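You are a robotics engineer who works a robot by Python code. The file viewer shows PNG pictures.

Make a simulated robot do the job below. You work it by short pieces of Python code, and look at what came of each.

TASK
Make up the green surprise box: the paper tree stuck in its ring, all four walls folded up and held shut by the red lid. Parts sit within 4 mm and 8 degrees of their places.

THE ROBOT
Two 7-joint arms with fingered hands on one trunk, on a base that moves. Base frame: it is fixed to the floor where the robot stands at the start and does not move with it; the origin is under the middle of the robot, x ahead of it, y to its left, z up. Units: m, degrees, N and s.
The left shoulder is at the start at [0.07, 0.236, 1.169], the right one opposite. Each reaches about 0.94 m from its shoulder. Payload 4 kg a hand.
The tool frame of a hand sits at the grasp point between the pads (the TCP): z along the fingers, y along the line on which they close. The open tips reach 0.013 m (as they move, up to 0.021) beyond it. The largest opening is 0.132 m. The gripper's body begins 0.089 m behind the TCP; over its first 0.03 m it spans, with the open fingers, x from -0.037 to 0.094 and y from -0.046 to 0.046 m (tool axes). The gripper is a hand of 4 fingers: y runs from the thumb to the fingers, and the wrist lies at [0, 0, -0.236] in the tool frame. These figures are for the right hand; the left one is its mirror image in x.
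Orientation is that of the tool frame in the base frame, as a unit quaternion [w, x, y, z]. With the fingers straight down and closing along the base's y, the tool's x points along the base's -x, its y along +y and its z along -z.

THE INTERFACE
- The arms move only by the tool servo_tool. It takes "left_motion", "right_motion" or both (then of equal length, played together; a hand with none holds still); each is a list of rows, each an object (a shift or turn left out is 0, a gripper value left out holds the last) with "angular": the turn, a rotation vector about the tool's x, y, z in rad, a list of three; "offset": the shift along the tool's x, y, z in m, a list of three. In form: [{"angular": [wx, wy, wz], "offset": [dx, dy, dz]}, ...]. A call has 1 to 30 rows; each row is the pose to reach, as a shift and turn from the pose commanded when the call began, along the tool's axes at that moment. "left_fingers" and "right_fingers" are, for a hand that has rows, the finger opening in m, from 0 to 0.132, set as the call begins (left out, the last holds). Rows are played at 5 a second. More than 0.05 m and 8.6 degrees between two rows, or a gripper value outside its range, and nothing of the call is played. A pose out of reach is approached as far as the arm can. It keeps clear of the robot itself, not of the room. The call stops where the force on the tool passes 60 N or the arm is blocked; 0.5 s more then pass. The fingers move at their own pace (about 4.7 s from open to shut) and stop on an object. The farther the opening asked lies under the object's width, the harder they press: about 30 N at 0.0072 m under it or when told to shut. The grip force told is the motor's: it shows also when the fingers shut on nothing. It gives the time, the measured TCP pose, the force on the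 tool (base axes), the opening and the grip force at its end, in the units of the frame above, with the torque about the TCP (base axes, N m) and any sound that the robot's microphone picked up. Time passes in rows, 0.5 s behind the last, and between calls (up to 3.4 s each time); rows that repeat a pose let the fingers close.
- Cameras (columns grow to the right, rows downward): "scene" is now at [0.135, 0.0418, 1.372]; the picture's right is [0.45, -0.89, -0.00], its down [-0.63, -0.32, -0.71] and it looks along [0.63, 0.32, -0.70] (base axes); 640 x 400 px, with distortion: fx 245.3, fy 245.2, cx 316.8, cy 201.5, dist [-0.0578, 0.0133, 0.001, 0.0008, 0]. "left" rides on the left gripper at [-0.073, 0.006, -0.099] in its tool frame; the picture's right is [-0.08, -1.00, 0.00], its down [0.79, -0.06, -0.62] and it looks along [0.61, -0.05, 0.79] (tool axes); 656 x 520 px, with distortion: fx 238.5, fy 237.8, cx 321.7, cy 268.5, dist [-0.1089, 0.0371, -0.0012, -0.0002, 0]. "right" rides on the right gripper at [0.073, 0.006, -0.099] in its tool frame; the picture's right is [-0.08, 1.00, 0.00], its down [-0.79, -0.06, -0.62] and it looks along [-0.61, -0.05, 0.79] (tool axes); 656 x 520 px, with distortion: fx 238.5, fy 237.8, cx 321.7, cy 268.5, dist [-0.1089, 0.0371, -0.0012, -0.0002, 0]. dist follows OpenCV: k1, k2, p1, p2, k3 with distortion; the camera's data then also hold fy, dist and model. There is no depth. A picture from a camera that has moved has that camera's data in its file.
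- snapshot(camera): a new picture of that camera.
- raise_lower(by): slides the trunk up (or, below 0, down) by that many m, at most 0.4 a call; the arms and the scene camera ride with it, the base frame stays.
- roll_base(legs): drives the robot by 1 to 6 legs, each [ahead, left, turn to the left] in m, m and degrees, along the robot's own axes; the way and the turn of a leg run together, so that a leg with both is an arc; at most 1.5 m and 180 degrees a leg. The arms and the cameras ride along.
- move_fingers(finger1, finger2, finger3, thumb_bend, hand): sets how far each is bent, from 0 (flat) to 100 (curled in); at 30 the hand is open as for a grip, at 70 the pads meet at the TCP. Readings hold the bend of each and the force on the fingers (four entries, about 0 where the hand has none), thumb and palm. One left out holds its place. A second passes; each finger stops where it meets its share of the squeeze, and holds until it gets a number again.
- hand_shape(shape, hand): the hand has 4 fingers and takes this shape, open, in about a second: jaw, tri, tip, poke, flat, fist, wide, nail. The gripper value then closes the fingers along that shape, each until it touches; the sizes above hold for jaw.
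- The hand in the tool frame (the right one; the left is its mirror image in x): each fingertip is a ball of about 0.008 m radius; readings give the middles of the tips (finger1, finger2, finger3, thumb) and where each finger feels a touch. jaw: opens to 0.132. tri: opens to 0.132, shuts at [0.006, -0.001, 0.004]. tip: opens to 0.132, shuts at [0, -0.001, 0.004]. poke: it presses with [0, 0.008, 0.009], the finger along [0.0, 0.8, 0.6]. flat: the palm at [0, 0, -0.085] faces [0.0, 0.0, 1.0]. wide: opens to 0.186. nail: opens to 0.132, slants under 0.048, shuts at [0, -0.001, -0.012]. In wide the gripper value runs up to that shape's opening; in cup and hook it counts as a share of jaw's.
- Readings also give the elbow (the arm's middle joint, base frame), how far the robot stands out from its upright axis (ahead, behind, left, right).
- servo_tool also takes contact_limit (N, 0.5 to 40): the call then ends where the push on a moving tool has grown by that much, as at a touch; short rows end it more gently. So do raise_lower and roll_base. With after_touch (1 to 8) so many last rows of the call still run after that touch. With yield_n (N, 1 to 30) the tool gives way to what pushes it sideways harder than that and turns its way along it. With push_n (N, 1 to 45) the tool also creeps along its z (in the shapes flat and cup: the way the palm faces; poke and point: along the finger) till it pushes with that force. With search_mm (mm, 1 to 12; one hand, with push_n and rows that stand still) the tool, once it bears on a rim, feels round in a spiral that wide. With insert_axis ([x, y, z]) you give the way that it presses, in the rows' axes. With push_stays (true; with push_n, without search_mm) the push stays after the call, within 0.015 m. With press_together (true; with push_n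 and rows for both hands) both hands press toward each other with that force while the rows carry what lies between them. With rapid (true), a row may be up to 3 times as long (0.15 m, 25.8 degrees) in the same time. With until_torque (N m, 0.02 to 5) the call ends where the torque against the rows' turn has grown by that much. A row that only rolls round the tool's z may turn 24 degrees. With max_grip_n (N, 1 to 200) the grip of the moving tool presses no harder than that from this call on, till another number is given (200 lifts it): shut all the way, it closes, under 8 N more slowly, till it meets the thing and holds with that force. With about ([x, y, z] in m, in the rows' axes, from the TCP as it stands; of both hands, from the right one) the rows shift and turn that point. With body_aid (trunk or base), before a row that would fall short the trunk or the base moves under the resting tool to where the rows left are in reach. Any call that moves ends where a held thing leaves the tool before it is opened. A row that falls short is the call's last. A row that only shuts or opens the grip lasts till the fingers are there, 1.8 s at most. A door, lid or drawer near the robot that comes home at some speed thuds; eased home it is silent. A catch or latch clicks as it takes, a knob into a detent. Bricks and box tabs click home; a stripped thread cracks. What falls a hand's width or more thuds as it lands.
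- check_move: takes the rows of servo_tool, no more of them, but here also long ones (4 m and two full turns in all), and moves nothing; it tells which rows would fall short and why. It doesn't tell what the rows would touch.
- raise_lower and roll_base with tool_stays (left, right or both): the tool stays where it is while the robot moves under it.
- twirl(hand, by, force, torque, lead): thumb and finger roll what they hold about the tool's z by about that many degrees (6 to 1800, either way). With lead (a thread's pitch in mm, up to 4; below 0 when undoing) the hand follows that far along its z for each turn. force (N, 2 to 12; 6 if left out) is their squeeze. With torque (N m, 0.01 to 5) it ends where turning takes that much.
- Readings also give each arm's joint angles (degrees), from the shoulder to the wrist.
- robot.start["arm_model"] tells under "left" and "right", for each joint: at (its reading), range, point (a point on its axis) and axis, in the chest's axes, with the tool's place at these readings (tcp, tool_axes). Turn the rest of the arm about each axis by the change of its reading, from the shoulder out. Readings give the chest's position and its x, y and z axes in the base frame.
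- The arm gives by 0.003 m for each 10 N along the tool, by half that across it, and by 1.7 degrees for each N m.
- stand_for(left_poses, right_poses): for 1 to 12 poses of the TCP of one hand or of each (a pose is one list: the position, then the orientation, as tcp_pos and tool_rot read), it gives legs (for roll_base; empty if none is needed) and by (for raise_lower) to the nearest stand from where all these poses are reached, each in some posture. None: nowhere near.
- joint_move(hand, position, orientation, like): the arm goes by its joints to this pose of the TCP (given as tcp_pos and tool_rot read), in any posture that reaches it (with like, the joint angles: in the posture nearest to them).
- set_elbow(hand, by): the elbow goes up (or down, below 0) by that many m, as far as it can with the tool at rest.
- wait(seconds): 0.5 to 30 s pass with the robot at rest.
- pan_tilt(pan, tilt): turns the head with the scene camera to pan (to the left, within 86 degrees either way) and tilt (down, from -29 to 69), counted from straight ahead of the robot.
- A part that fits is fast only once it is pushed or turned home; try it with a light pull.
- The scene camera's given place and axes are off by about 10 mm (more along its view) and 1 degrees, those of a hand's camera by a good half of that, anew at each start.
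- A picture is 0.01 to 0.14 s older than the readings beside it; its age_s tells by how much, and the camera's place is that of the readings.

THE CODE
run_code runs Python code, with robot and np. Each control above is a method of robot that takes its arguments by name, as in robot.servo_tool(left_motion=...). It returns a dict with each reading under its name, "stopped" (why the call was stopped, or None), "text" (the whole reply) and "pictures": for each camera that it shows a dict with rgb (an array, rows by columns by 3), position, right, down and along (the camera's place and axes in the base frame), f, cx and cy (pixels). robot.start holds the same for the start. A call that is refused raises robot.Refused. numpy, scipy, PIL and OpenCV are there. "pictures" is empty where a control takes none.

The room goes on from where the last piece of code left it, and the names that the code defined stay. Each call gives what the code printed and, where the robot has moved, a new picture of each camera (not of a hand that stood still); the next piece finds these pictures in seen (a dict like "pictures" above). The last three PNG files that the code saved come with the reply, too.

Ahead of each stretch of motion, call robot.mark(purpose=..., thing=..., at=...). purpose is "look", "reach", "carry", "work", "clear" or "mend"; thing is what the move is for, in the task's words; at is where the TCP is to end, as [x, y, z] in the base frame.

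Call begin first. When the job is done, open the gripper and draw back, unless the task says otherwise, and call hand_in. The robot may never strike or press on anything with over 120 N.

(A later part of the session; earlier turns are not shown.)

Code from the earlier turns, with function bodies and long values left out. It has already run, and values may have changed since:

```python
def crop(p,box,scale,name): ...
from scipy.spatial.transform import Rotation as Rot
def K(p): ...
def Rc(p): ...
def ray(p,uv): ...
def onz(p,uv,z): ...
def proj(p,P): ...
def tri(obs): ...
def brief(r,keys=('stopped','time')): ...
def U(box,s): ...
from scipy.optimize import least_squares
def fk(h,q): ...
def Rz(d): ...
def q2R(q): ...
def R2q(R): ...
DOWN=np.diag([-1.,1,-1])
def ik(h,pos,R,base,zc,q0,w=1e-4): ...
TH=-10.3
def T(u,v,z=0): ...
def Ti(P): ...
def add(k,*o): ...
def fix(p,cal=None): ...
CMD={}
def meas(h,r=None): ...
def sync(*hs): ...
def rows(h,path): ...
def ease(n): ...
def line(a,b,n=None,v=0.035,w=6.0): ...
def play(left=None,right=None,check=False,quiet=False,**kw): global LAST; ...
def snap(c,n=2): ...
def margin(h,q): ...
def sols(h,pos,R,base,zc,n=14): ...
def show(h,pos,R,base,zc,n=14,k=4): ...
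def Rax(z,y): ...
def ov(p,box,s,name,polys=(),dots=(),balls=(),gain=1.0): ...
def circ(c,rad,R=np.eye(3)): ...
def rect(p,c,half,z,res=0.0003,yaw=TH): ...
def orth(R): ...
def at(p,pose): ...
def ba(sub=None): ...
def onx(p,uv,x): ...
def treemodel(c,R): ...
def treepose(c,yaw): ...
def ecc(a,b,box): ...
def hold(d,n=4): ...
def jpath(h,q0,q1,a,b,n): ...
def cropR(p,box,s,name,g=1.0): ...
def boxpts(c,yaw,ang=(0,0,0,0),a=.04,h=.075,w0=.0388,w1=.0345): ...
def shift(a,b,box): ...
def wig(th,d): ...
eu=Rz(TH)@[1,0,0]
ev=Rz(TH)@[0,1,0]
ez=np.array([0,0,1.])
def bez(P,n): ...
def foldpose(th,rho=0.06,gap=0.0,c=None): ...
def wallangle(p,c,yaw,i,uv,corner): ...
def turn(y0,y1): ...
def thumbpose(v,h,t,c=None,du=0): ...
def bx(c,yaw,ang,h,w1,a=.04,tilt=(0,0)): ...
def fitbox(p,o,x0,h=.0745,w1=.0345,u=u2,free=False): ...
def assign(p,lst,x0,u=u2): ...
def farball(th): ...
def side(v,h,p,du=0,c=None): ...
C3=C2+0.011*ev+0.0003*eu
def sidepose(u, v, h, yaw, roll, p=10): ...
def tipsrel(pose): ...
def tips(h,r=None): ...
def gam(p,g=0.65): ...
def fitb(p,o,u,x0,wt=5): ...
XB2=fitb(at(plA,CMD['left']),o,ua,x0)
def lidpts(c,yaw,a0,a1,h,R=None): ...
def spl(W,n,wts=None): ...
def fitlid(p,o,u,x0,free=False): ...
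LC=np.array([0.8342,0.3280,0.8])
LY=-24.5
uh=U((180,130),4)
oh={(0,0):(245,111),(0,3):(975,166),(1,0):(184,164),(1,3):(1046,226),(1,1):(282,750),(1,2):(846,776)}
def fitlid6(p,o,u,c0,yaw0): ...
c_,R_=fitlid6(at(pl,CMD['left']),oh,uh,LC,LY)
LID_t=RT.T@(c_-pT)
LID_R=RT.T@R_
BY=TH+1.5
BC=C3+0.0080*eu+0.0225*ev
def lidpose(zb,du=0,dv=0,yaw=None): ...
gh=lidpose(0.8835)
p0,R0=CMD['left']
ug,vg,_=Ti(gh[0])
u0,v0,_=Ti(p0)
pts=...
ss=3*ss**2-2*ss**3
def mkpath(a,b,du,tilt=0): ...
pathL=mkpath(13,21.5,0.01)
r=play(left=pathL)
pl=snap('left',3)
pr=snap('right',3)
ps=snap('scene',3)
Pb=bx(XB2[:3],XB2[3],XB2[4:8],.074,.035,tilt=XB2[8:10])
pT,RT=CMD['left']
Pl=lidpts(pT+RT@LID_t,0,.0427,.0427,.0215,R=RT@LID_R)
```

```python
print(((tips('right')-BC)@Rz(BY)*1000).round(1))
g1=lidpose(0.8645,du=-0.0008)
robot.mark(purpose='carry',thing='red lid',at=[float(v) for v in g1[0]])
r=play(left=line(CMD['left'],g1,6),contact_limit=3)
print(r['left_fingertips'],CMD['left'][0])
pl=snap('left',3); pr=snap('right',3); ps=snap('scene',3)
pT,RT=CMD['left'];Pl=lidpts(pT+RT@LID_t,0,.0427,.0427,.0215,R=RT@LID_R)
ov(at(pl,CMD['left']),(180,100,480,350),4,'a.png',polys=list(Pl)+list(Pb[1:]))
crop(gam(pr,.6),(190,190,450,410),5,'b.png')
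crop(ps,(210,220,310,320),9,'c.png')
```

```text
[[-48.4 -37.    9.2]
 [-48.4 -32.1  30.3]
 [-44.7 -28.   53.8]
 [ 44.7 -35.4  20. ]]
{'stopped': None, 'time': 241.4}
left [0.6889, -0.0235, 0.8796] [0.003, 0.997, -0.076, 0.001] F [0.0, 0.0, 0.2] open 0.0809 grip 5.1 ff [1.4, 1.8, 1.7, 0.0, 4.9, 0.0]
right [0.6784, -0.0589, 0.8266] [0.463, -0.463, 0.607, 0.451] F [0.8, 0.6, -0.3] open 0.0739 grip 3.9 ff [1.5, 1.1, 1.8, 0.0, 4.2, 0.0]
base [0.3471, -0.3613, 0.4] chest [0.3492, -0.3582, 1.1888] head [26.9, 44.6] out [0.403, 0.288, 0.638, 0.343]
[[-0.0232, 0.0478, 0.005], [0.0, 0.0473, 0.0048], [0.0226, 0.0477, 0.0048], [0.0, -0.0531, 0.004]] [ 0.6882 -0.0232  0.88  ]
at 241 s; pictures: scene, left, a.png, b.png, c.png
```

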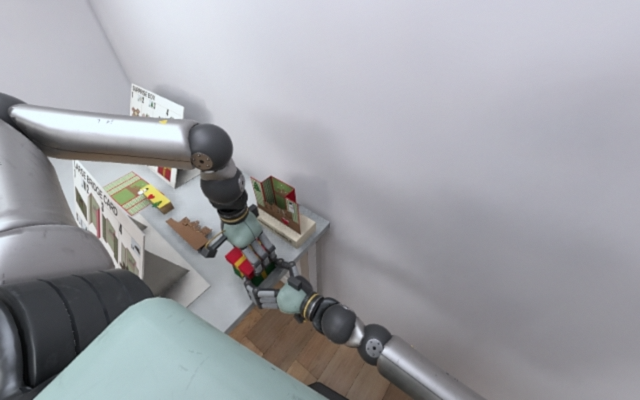

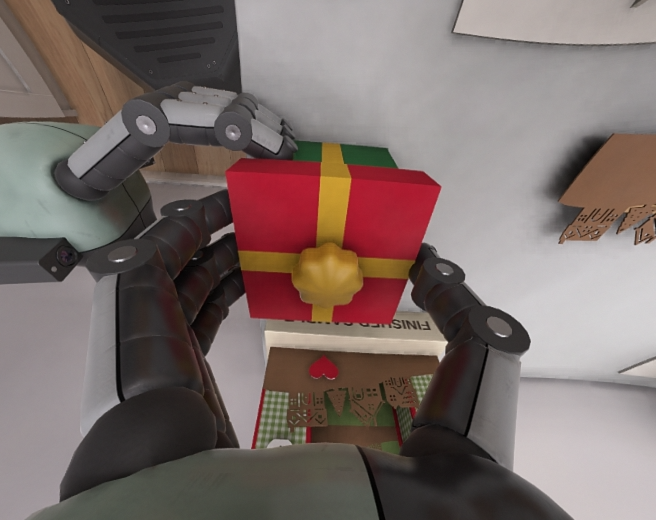

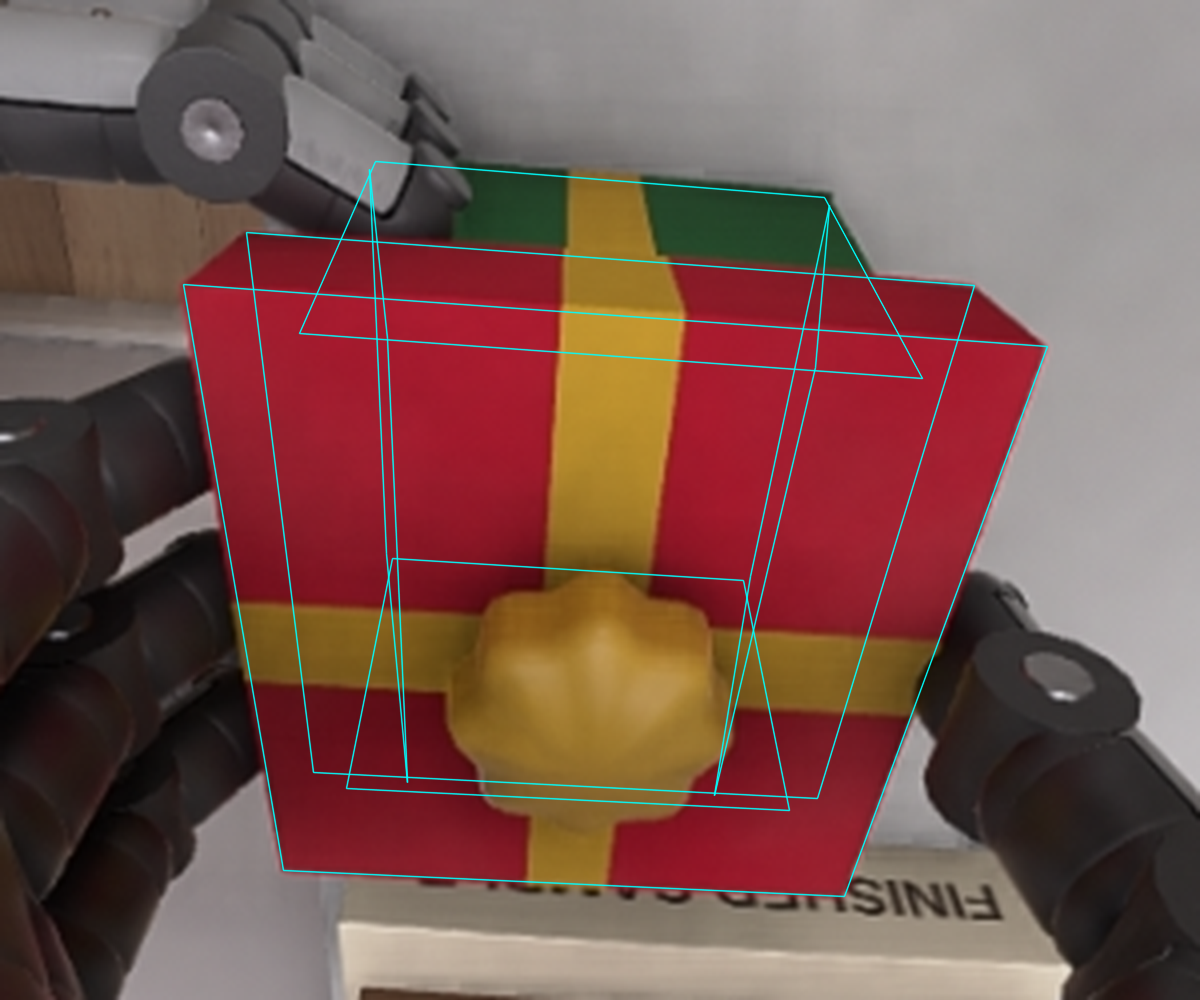

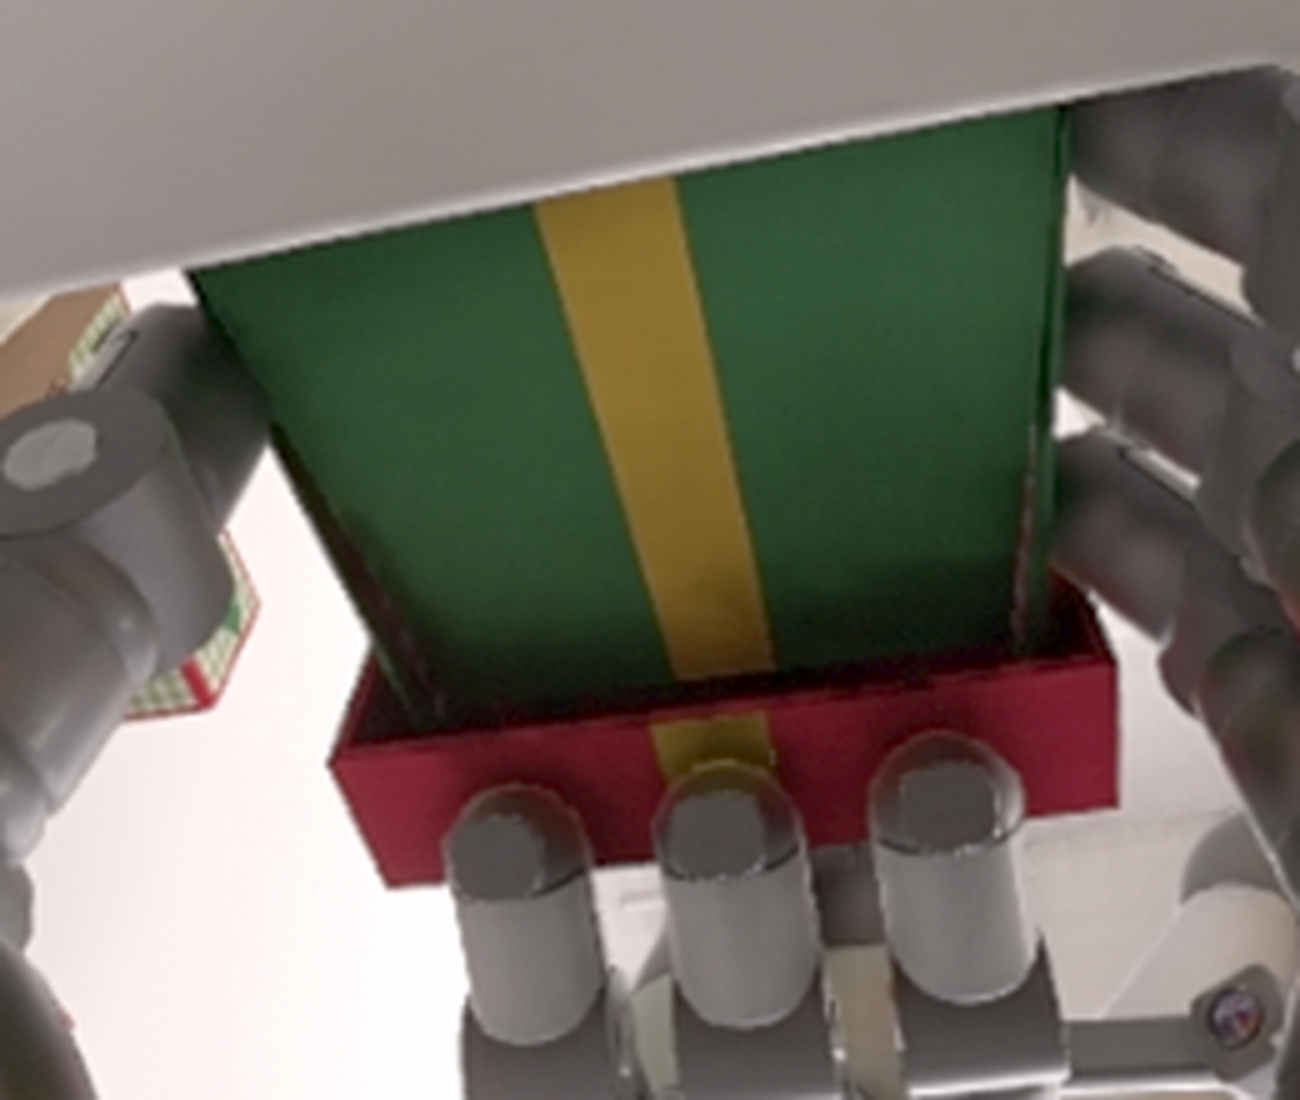

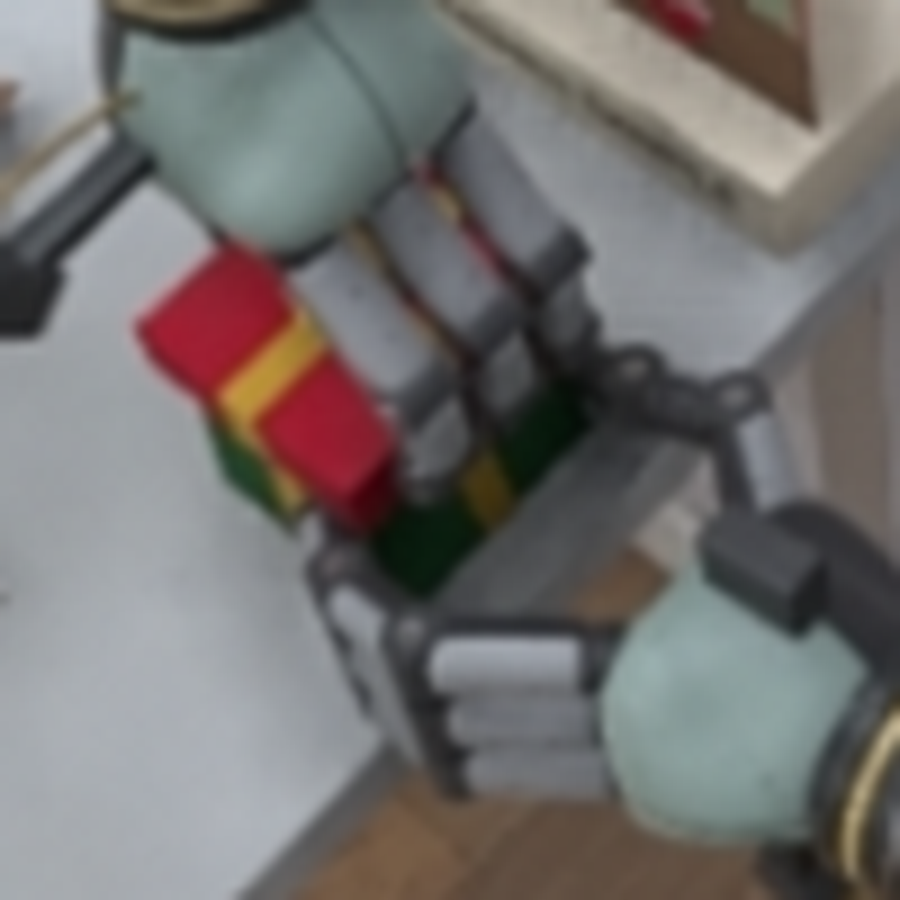

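```python
p0,R0=CMD['right']
ge=p0-0.10*ev+0.075*ez+0.003*eu
Re=side(0,0,10)[1]
pts=bez([p0,p0-0.035*ev+0.002*ez,p0-0.075*ev+0.015*ez,ge],10)
ss=np.clip((np.arange(1,11)-3)/7,0,1); ss=3*ss**2-2*ss**3
rv=Rot.from_matrix(R0.T@Re).as_rotvec()
pathR=[(p0,R0)]*3+[(p,R0@Rot.from_rotvec(rv*s).as_matrix()) for p,s in zip(pts,ss)]
c=play(right=pathR,check=True)
if 'every row is in reach' in c['text']:
    robot.mark(purpose='clear',thing='walls of the green surprise box',at=[float(v) for v in ge])
    r=play(right=pathR,right_fingers=0.108)
    print(r['left_fingertips'])
    pl=snap('left',3); pr=snap('right',3); ps=snap('scene',3)
    Pb90=bx(np.r_[BC[:2],.8005],BY+180,[89]*4,.074,.035)
    ov(at(pl,CMD['left']),(180,100,480,350),4,'a.png',polys=list(Pl)+list(Pb90[1:]))
    crop(gam(pr,.6),(230,110,430,290),6,'b.png')
    crop(ps,(210,220,310,320),9,'c.png')
```

```text
check: every row is in reach
right fingertips at the last pose, as now bent (base frame): [[0.624, -0.149, 0.88], [0.622, -0.144, 0.902], [0.623, -0.14, 0.925], [0.714, -0.162, 0.903]]
{'stopped': None, 'time': 245.9}
left [0.689, -0.0235, 0.8796] [0.003, 0.997, -0.076, 0.001] F [0.7, 0.2, -0.1] open 0.0809 grip 4.8 ff [1.5, 1.9, 1.6, 0.0, 4.9, 0.0]
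right [0.663, -0.157, 0.903] [0.494, -0.489, 0.59, 0.411] F [-0.4, 0.0, -0.4] open 0.1068 grip 0.0 ff [0.1, 0.1, 0.1, 0.0, 0.1, 0.0]
base [0.3471, -0.3613, 0.4] chest [0.3494, -0.3577, 1.1901] head [26.9, 44.6] out [0.395, 0.288, 0.637, 0.452]
[[-0.0232, 0.0478, 0.005], [0.0, 0.0473, 0.0048], [0.0226, 0.0477, 0.0048], [0.0, -0.0531, 0.004]]
at 246 s; pictures: scene, right, a.png, b.png, c.png
```

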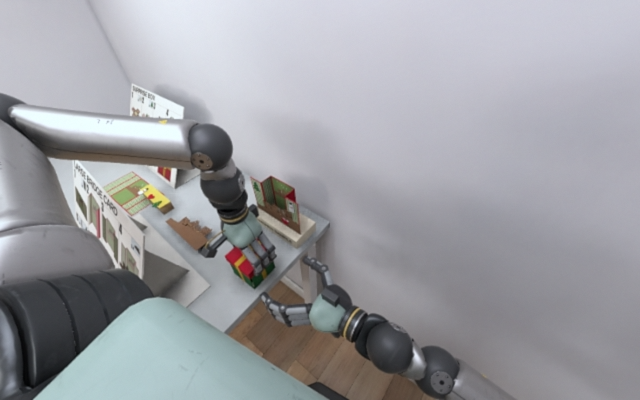

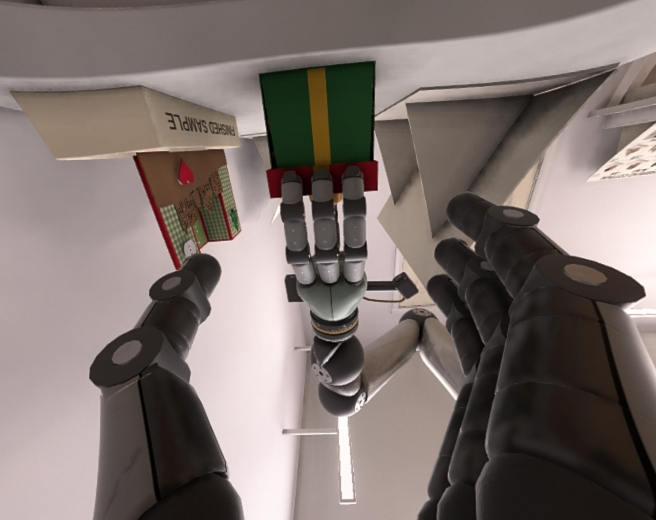

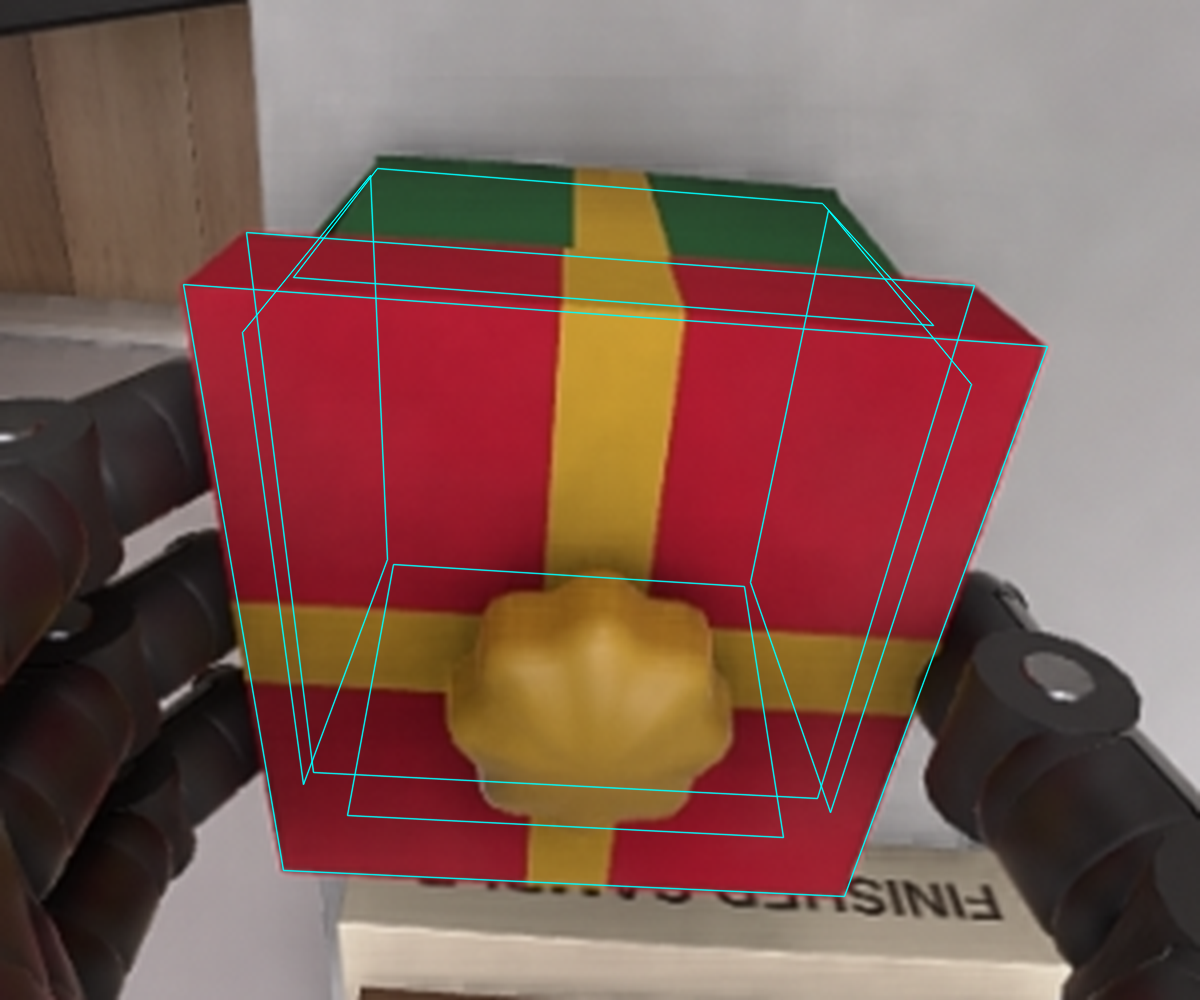

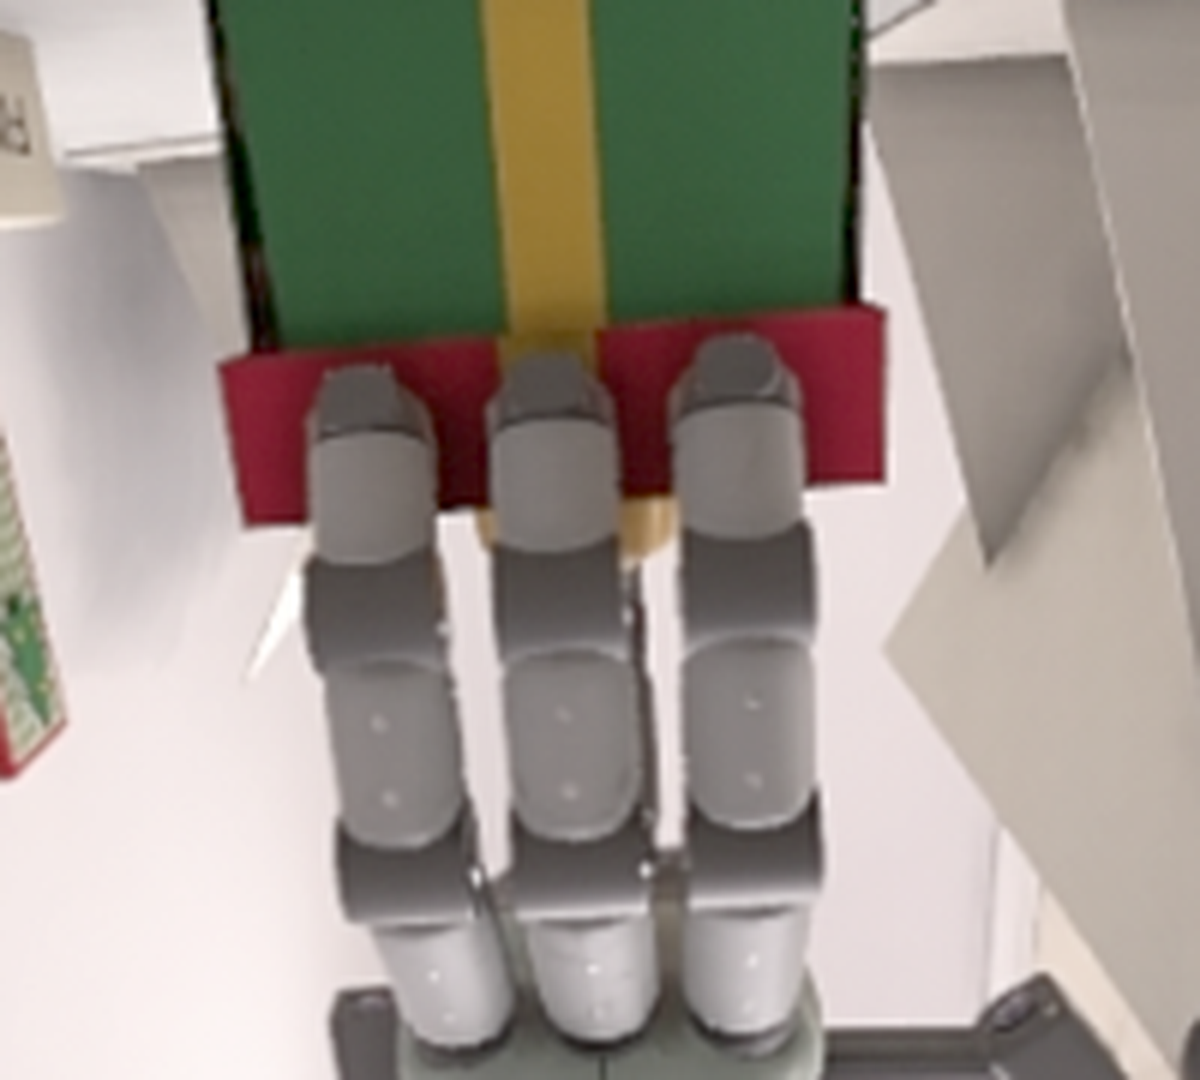

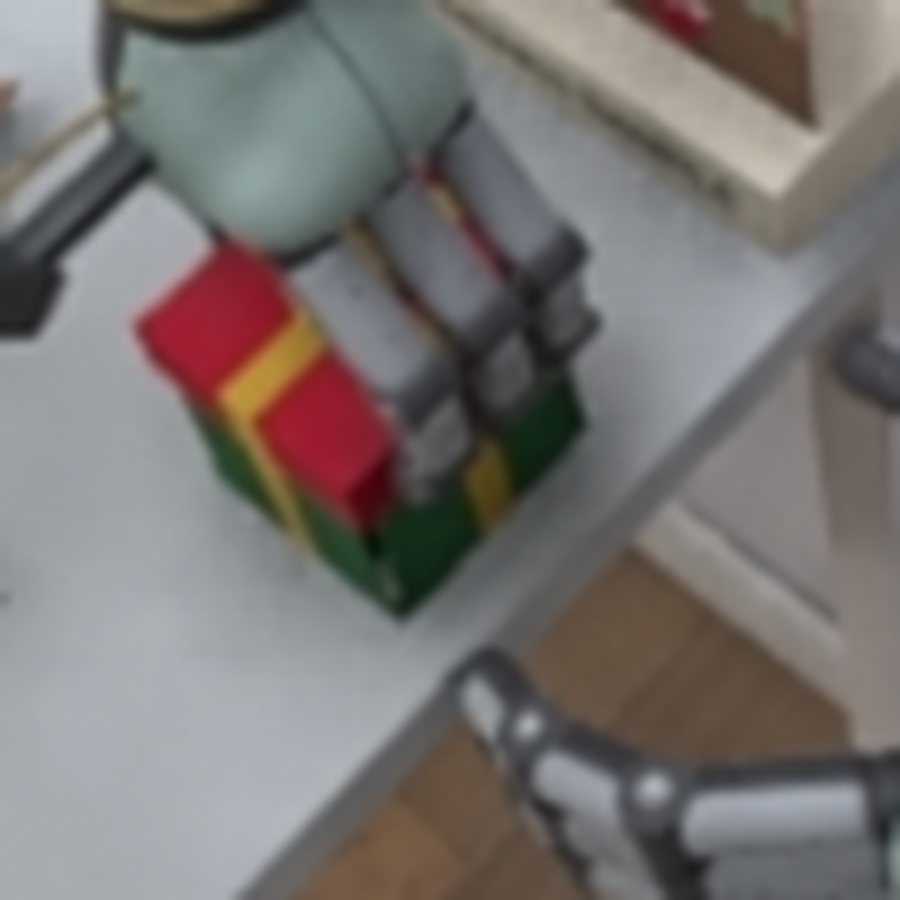

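```python
g2=lidpose(0.8505,du=-0.0020,dv=0.0007)
robot.mark(purpose='work',thing='red lid',at=[float(v) for v in lidpose(0.854,du=-0.0020,dv=0.0007)[0]])
p0,R0=CMD['left']
pa=[(np.r_[p0[:2]+(g2[0]-p0)[:2]*min(1,k/5),p0[2]+(g2[0][2]-p0[2])*s],g2[1]) for k,s in enumerate([.12,.27,.42,.55,.65,.73,.8,.87,.94,1],1)]
r=play(left=pa,contact_limit=3.5)
print(r['text'].split('\n')[-1],r['left_fingertips'])
pl=snap('left',3); pr=snap('right',3); ps=snap('scene',3)
crop(pl,(180,100,480,350),4,'a.png')
crop(gam(pr,.6),(230,45,410,215),6,'b.png')
crop(ps,(210,220,310,320),9,'c.png')
```

```text
{'stopped': "stopped in row 8 (left hand): the force on the tool changed by as much as was asked; the commanded pose now lies on the row's line, as far along as the tool got", 'time': 248.0}
left [0.6876, -0.021, 0.8707] [0.002, 0.997, -0.076, 0.001] F [0.0, -1.6, 1.2] open 0.0808 grip 4.6 ff [1.6, 2.0, 1.7, 0.0, 5.0, 0.0]
right [0.6628, -0.1568, 0.9026] [0.494, -0.489, 0.589, 0.412] F [0.7, -0.6, -0.3] open 0.1068 grip 0.0 ff [0.0, 0.1, 0.0, 0.1, 0.1, 0.0]
base [0.3471, -0.3613, 0.4] chest [0.3492, -0.3578, 1.1901] head [26.9, 44.6] out [0.395, 0.288, 0.638, 0.452]
stopped in row 8 (left hand): the force on the tool changed by as much as was asked; the commanded pose now lies on the row's line, as far along as the tool got [[-0.0232, 0.0478, 0.005], [0.0, 0.0473, 0.0048], [0.0226, 0.0477, 0.0048], [0.0006, -0.0529, 0.0036]]
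at 248 s; pictures: scene, left, a.png, b.png, c.png
```

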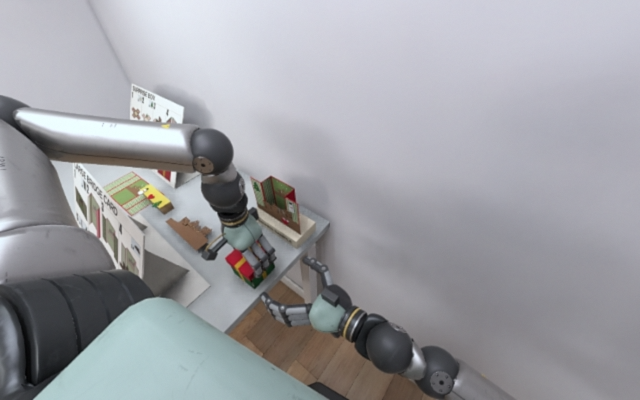

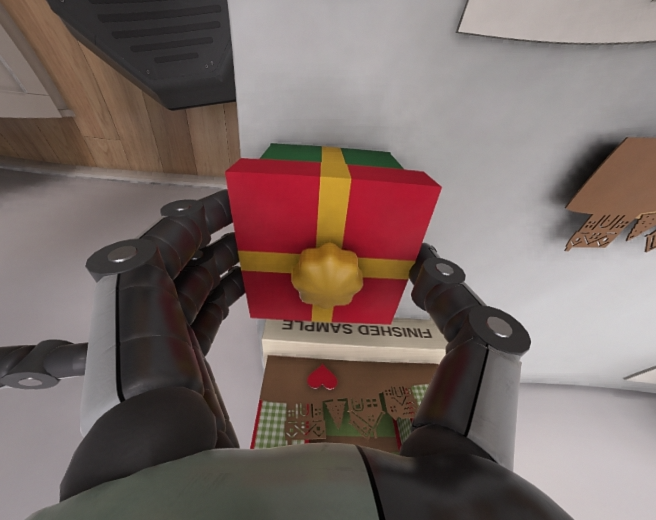

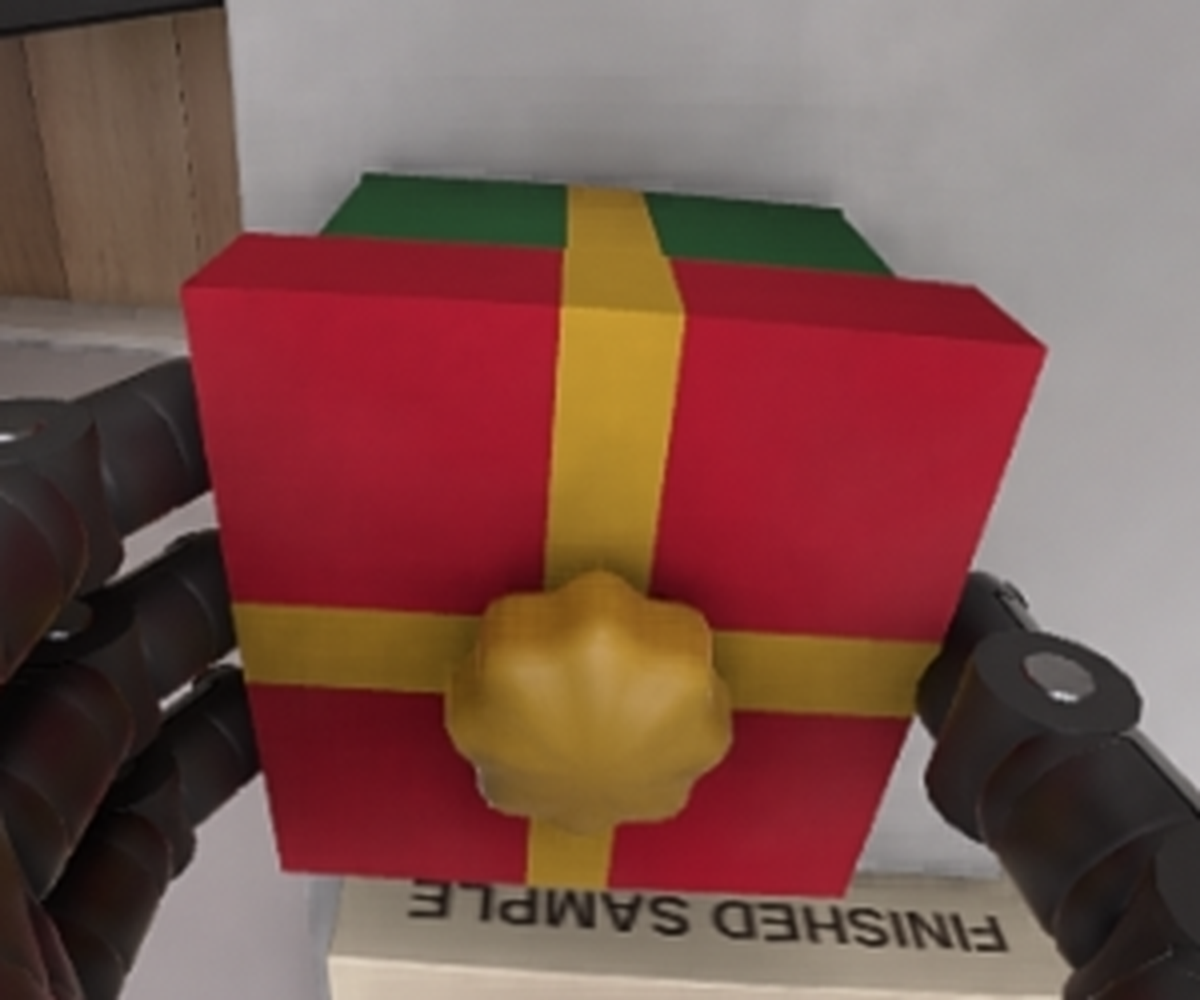

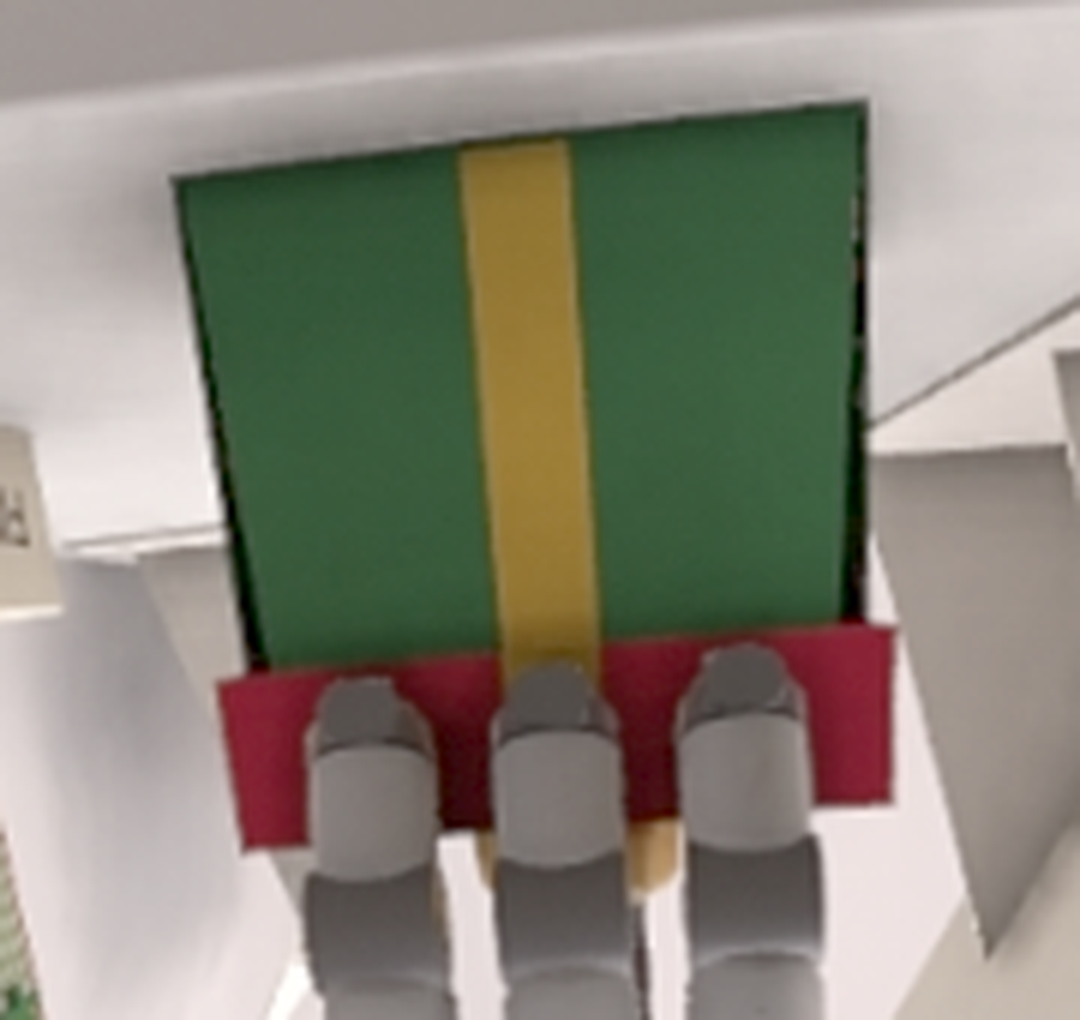

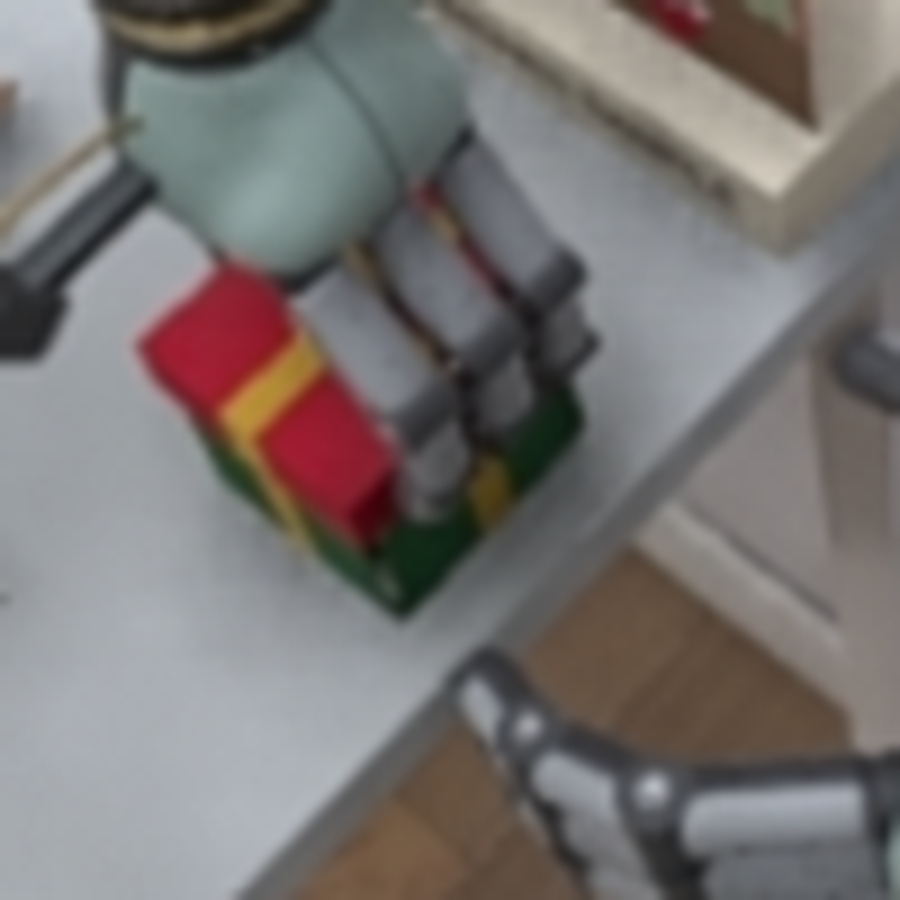

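```python
ur=U((230,45),6)
def seat(p,u,lidc,basec):
    q=fix(p)
    X=np.array([[.0427,-.0427,0],[-.0427,-.0427,0],[.0427,-.0427,.0215],[-.0427,-.0427,.0215]])
    def f(x):
        R=Rot.from_rotvec(x[3:]).as_matrix()@Rz(BY)
        return np.r_[(proj(q,X@R.T+x[:3])-np.array([u(*v) for v in lidc])).ravel(),x[3]*50,x[5]*50]
    s=least_squares(f,np.r_[BC[:2],.854,0,0,0],x_scale=[.001]*3+[.01]*3);x=s.x;R=Rot.from_rotvec(x[3:]).as_matrix()@Rz(BY)
    for v in basec:
        d=R.T@ray(q,u(*v));o=R.T@(q['position']-x[:3]);t=(-.0405-o[1])/d[1];print('box foot corner in lid frame, mm',((o+t*d)*1000).round(1))
    print(x[:3].round(4),np.degrees(x[3:]).round(1),s.fun.round(1))
seat(pr,ur,[(217,682),(895,624),(243,852),(892,802)],[(172,178),(868,99)])
sync('left');p0,R0=CMD['left']
def outpath(du,dv,dz,rv):
    ge=p0+du*eu+dv*ev+dz*ez
    pts=bez([p0,p0+0.05*ez,p0+0.08*ez,ge],12)
    ss=np.clip((np.arange(1,13)-3)/9,0,1); ss=3*ss**2-2*ss**3
    return [(p0,R0)]*3+[(p,Rot.from_rotvec(np.radians(rv[0]*eu+rv[1]*ev+rv[2]*ez)*s).as_matrix()@R0) for p,s in zip(pts,ss)]
for a in ((0,0,.13,(0,0,0)),(0,0.0,.13,(-20,0,0)),(0,0.02,.13,(-25,-10,0)),(0,0.03,.13,(-30,-10,-10))):
    print(a);play(left=outpath(*a),check=True)
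```

```text
box foot corner in lid frame, mm [ 39.1 -40.5 -54.6]
box foot corner in lid frame, mm [-39.8 -40.5 -54.7]
[ 0.6866 -0.0208  0.8575] [ 0.  -0.1 -0. ] [-0.1 -0.1 -0.1 -0.   0.2  0.   0.1  0.1  0.  -0. ]
(0, 0, 0.13, (0, 0, 0))
check: every row is in reach
left fingertips at the last pose, as now bent (base frame): [[0.657, -0.067, 0.995], [0.68, -0.07, 0.995], [0.703, -0.074, 0.995], [0.695, 0.03, 0.997]]
(0, 0.0, 0.13, (-20, 0, 0))
check: left hand would fall short: row 12, 13, 14, 15 (row 12: joint 3, 5 at its end (1 is at the shoulder); short by 0.004 m and 1.0 degrees; another posture of the arm reaches the last pose; with body_aid the robot looks for a place from which the rows are in reach)
left fingertips at the last pose, as now bent (base frame): [[0.658, -0.066, 1.012], [0.68, -0.069, 1.012], [0.703, -0.073, 1.012], [0.694, 0.025, 0.98]]
(0, 0.02, 0.13, (-25, -10, 0))
check: left hand would fall short: row 10, 11, 12, 13, 14, 15 (row 10: joint 3, 5 at its end (1 is at the shoulder); short by 0.004 m and 1.0 degrees; another posture of the arm reaches the last pose; with body_aid the robot looks for a place from which the rows are in reach)
left fingertips at the last pose, as now bent (base frame): [[0.661, -0.046, 1.013], [0.683, -0.048, 1.016], [0.706, -0.051, 1.02], [0.7, 0.043, 0.975]]
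(0, 0.03, 0.13, (-30, -10, -10))
check: left hand would fall short: row 10, 11, 12, 13, 14, 15 (row 10: joint 3, 5 at its end (1 is at the shoulder); short by 0.008 m and 3.0 degrees; another posture of the arm reaches the last pose; with body_aid the robot looks for a place from which the rows are in reach)
left fingertips at the last pose, as now bent (base frame): [[0.655, -0.029, 1.015], [0.677, -0.035, 1.02], [0.699, -0.041, 1.024], [0.71, 0.048, 0.972]]
at 248 s; pictures: scene
```

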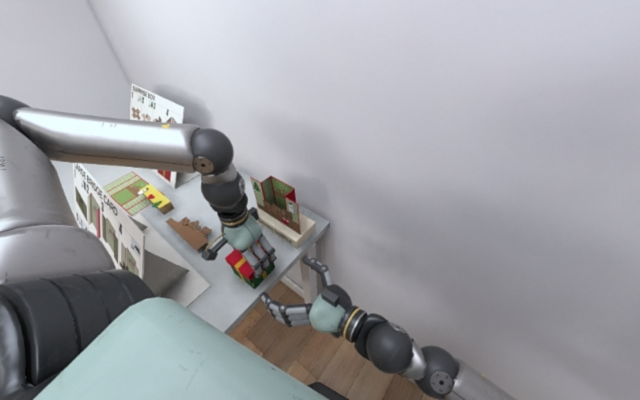

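```python
pa=outpath(0,0,.13,(0,0,0))
robot.mark(purpose='clear',thing='red lid',at=[float(v) for v in pa[-1][0]])
r=play(left=pa,left_fingers=0.110)
pl=snap('left',3); pr=snap('right',3); ps=snap('scene',3)
crop(pl,(230,90,430,260),6,'a.png')
crop(gam(pr,.6),(230,45,410,215),6,'b.png')
crop(ps,(200,200,320,320),8,'c.png')
```

```text
{'stopped': None, 'time': 252.9}
left [0.6872, -0.0226, 1.0005] [0.002, 0.997, -0.076, 0.001] F [0.1, 0.2, -0.5] open 0.1094 grip 0.1 ff [0.1, 0.0, 0.1, 0.0, 0.0, 0.1]
right [0.6629, -0.1568, 0.9026] [0.494, -0.489, 0.59, 0.411] F [0.1, -0.2, 0.1] open 0.1068 grip 0.1 ff [0.1, 0.0, 0.0, 0.1, 0.1, 0.1]
base [0.3471, -0.3613, 0.4] chest [0.3489, -0.3578, 1.1889] head [26.9, 44.6] out [0.394, 0.288, 0.629, 0.452]
at 253 s; pictures: scene, left, a.png, b.png, c.png
```

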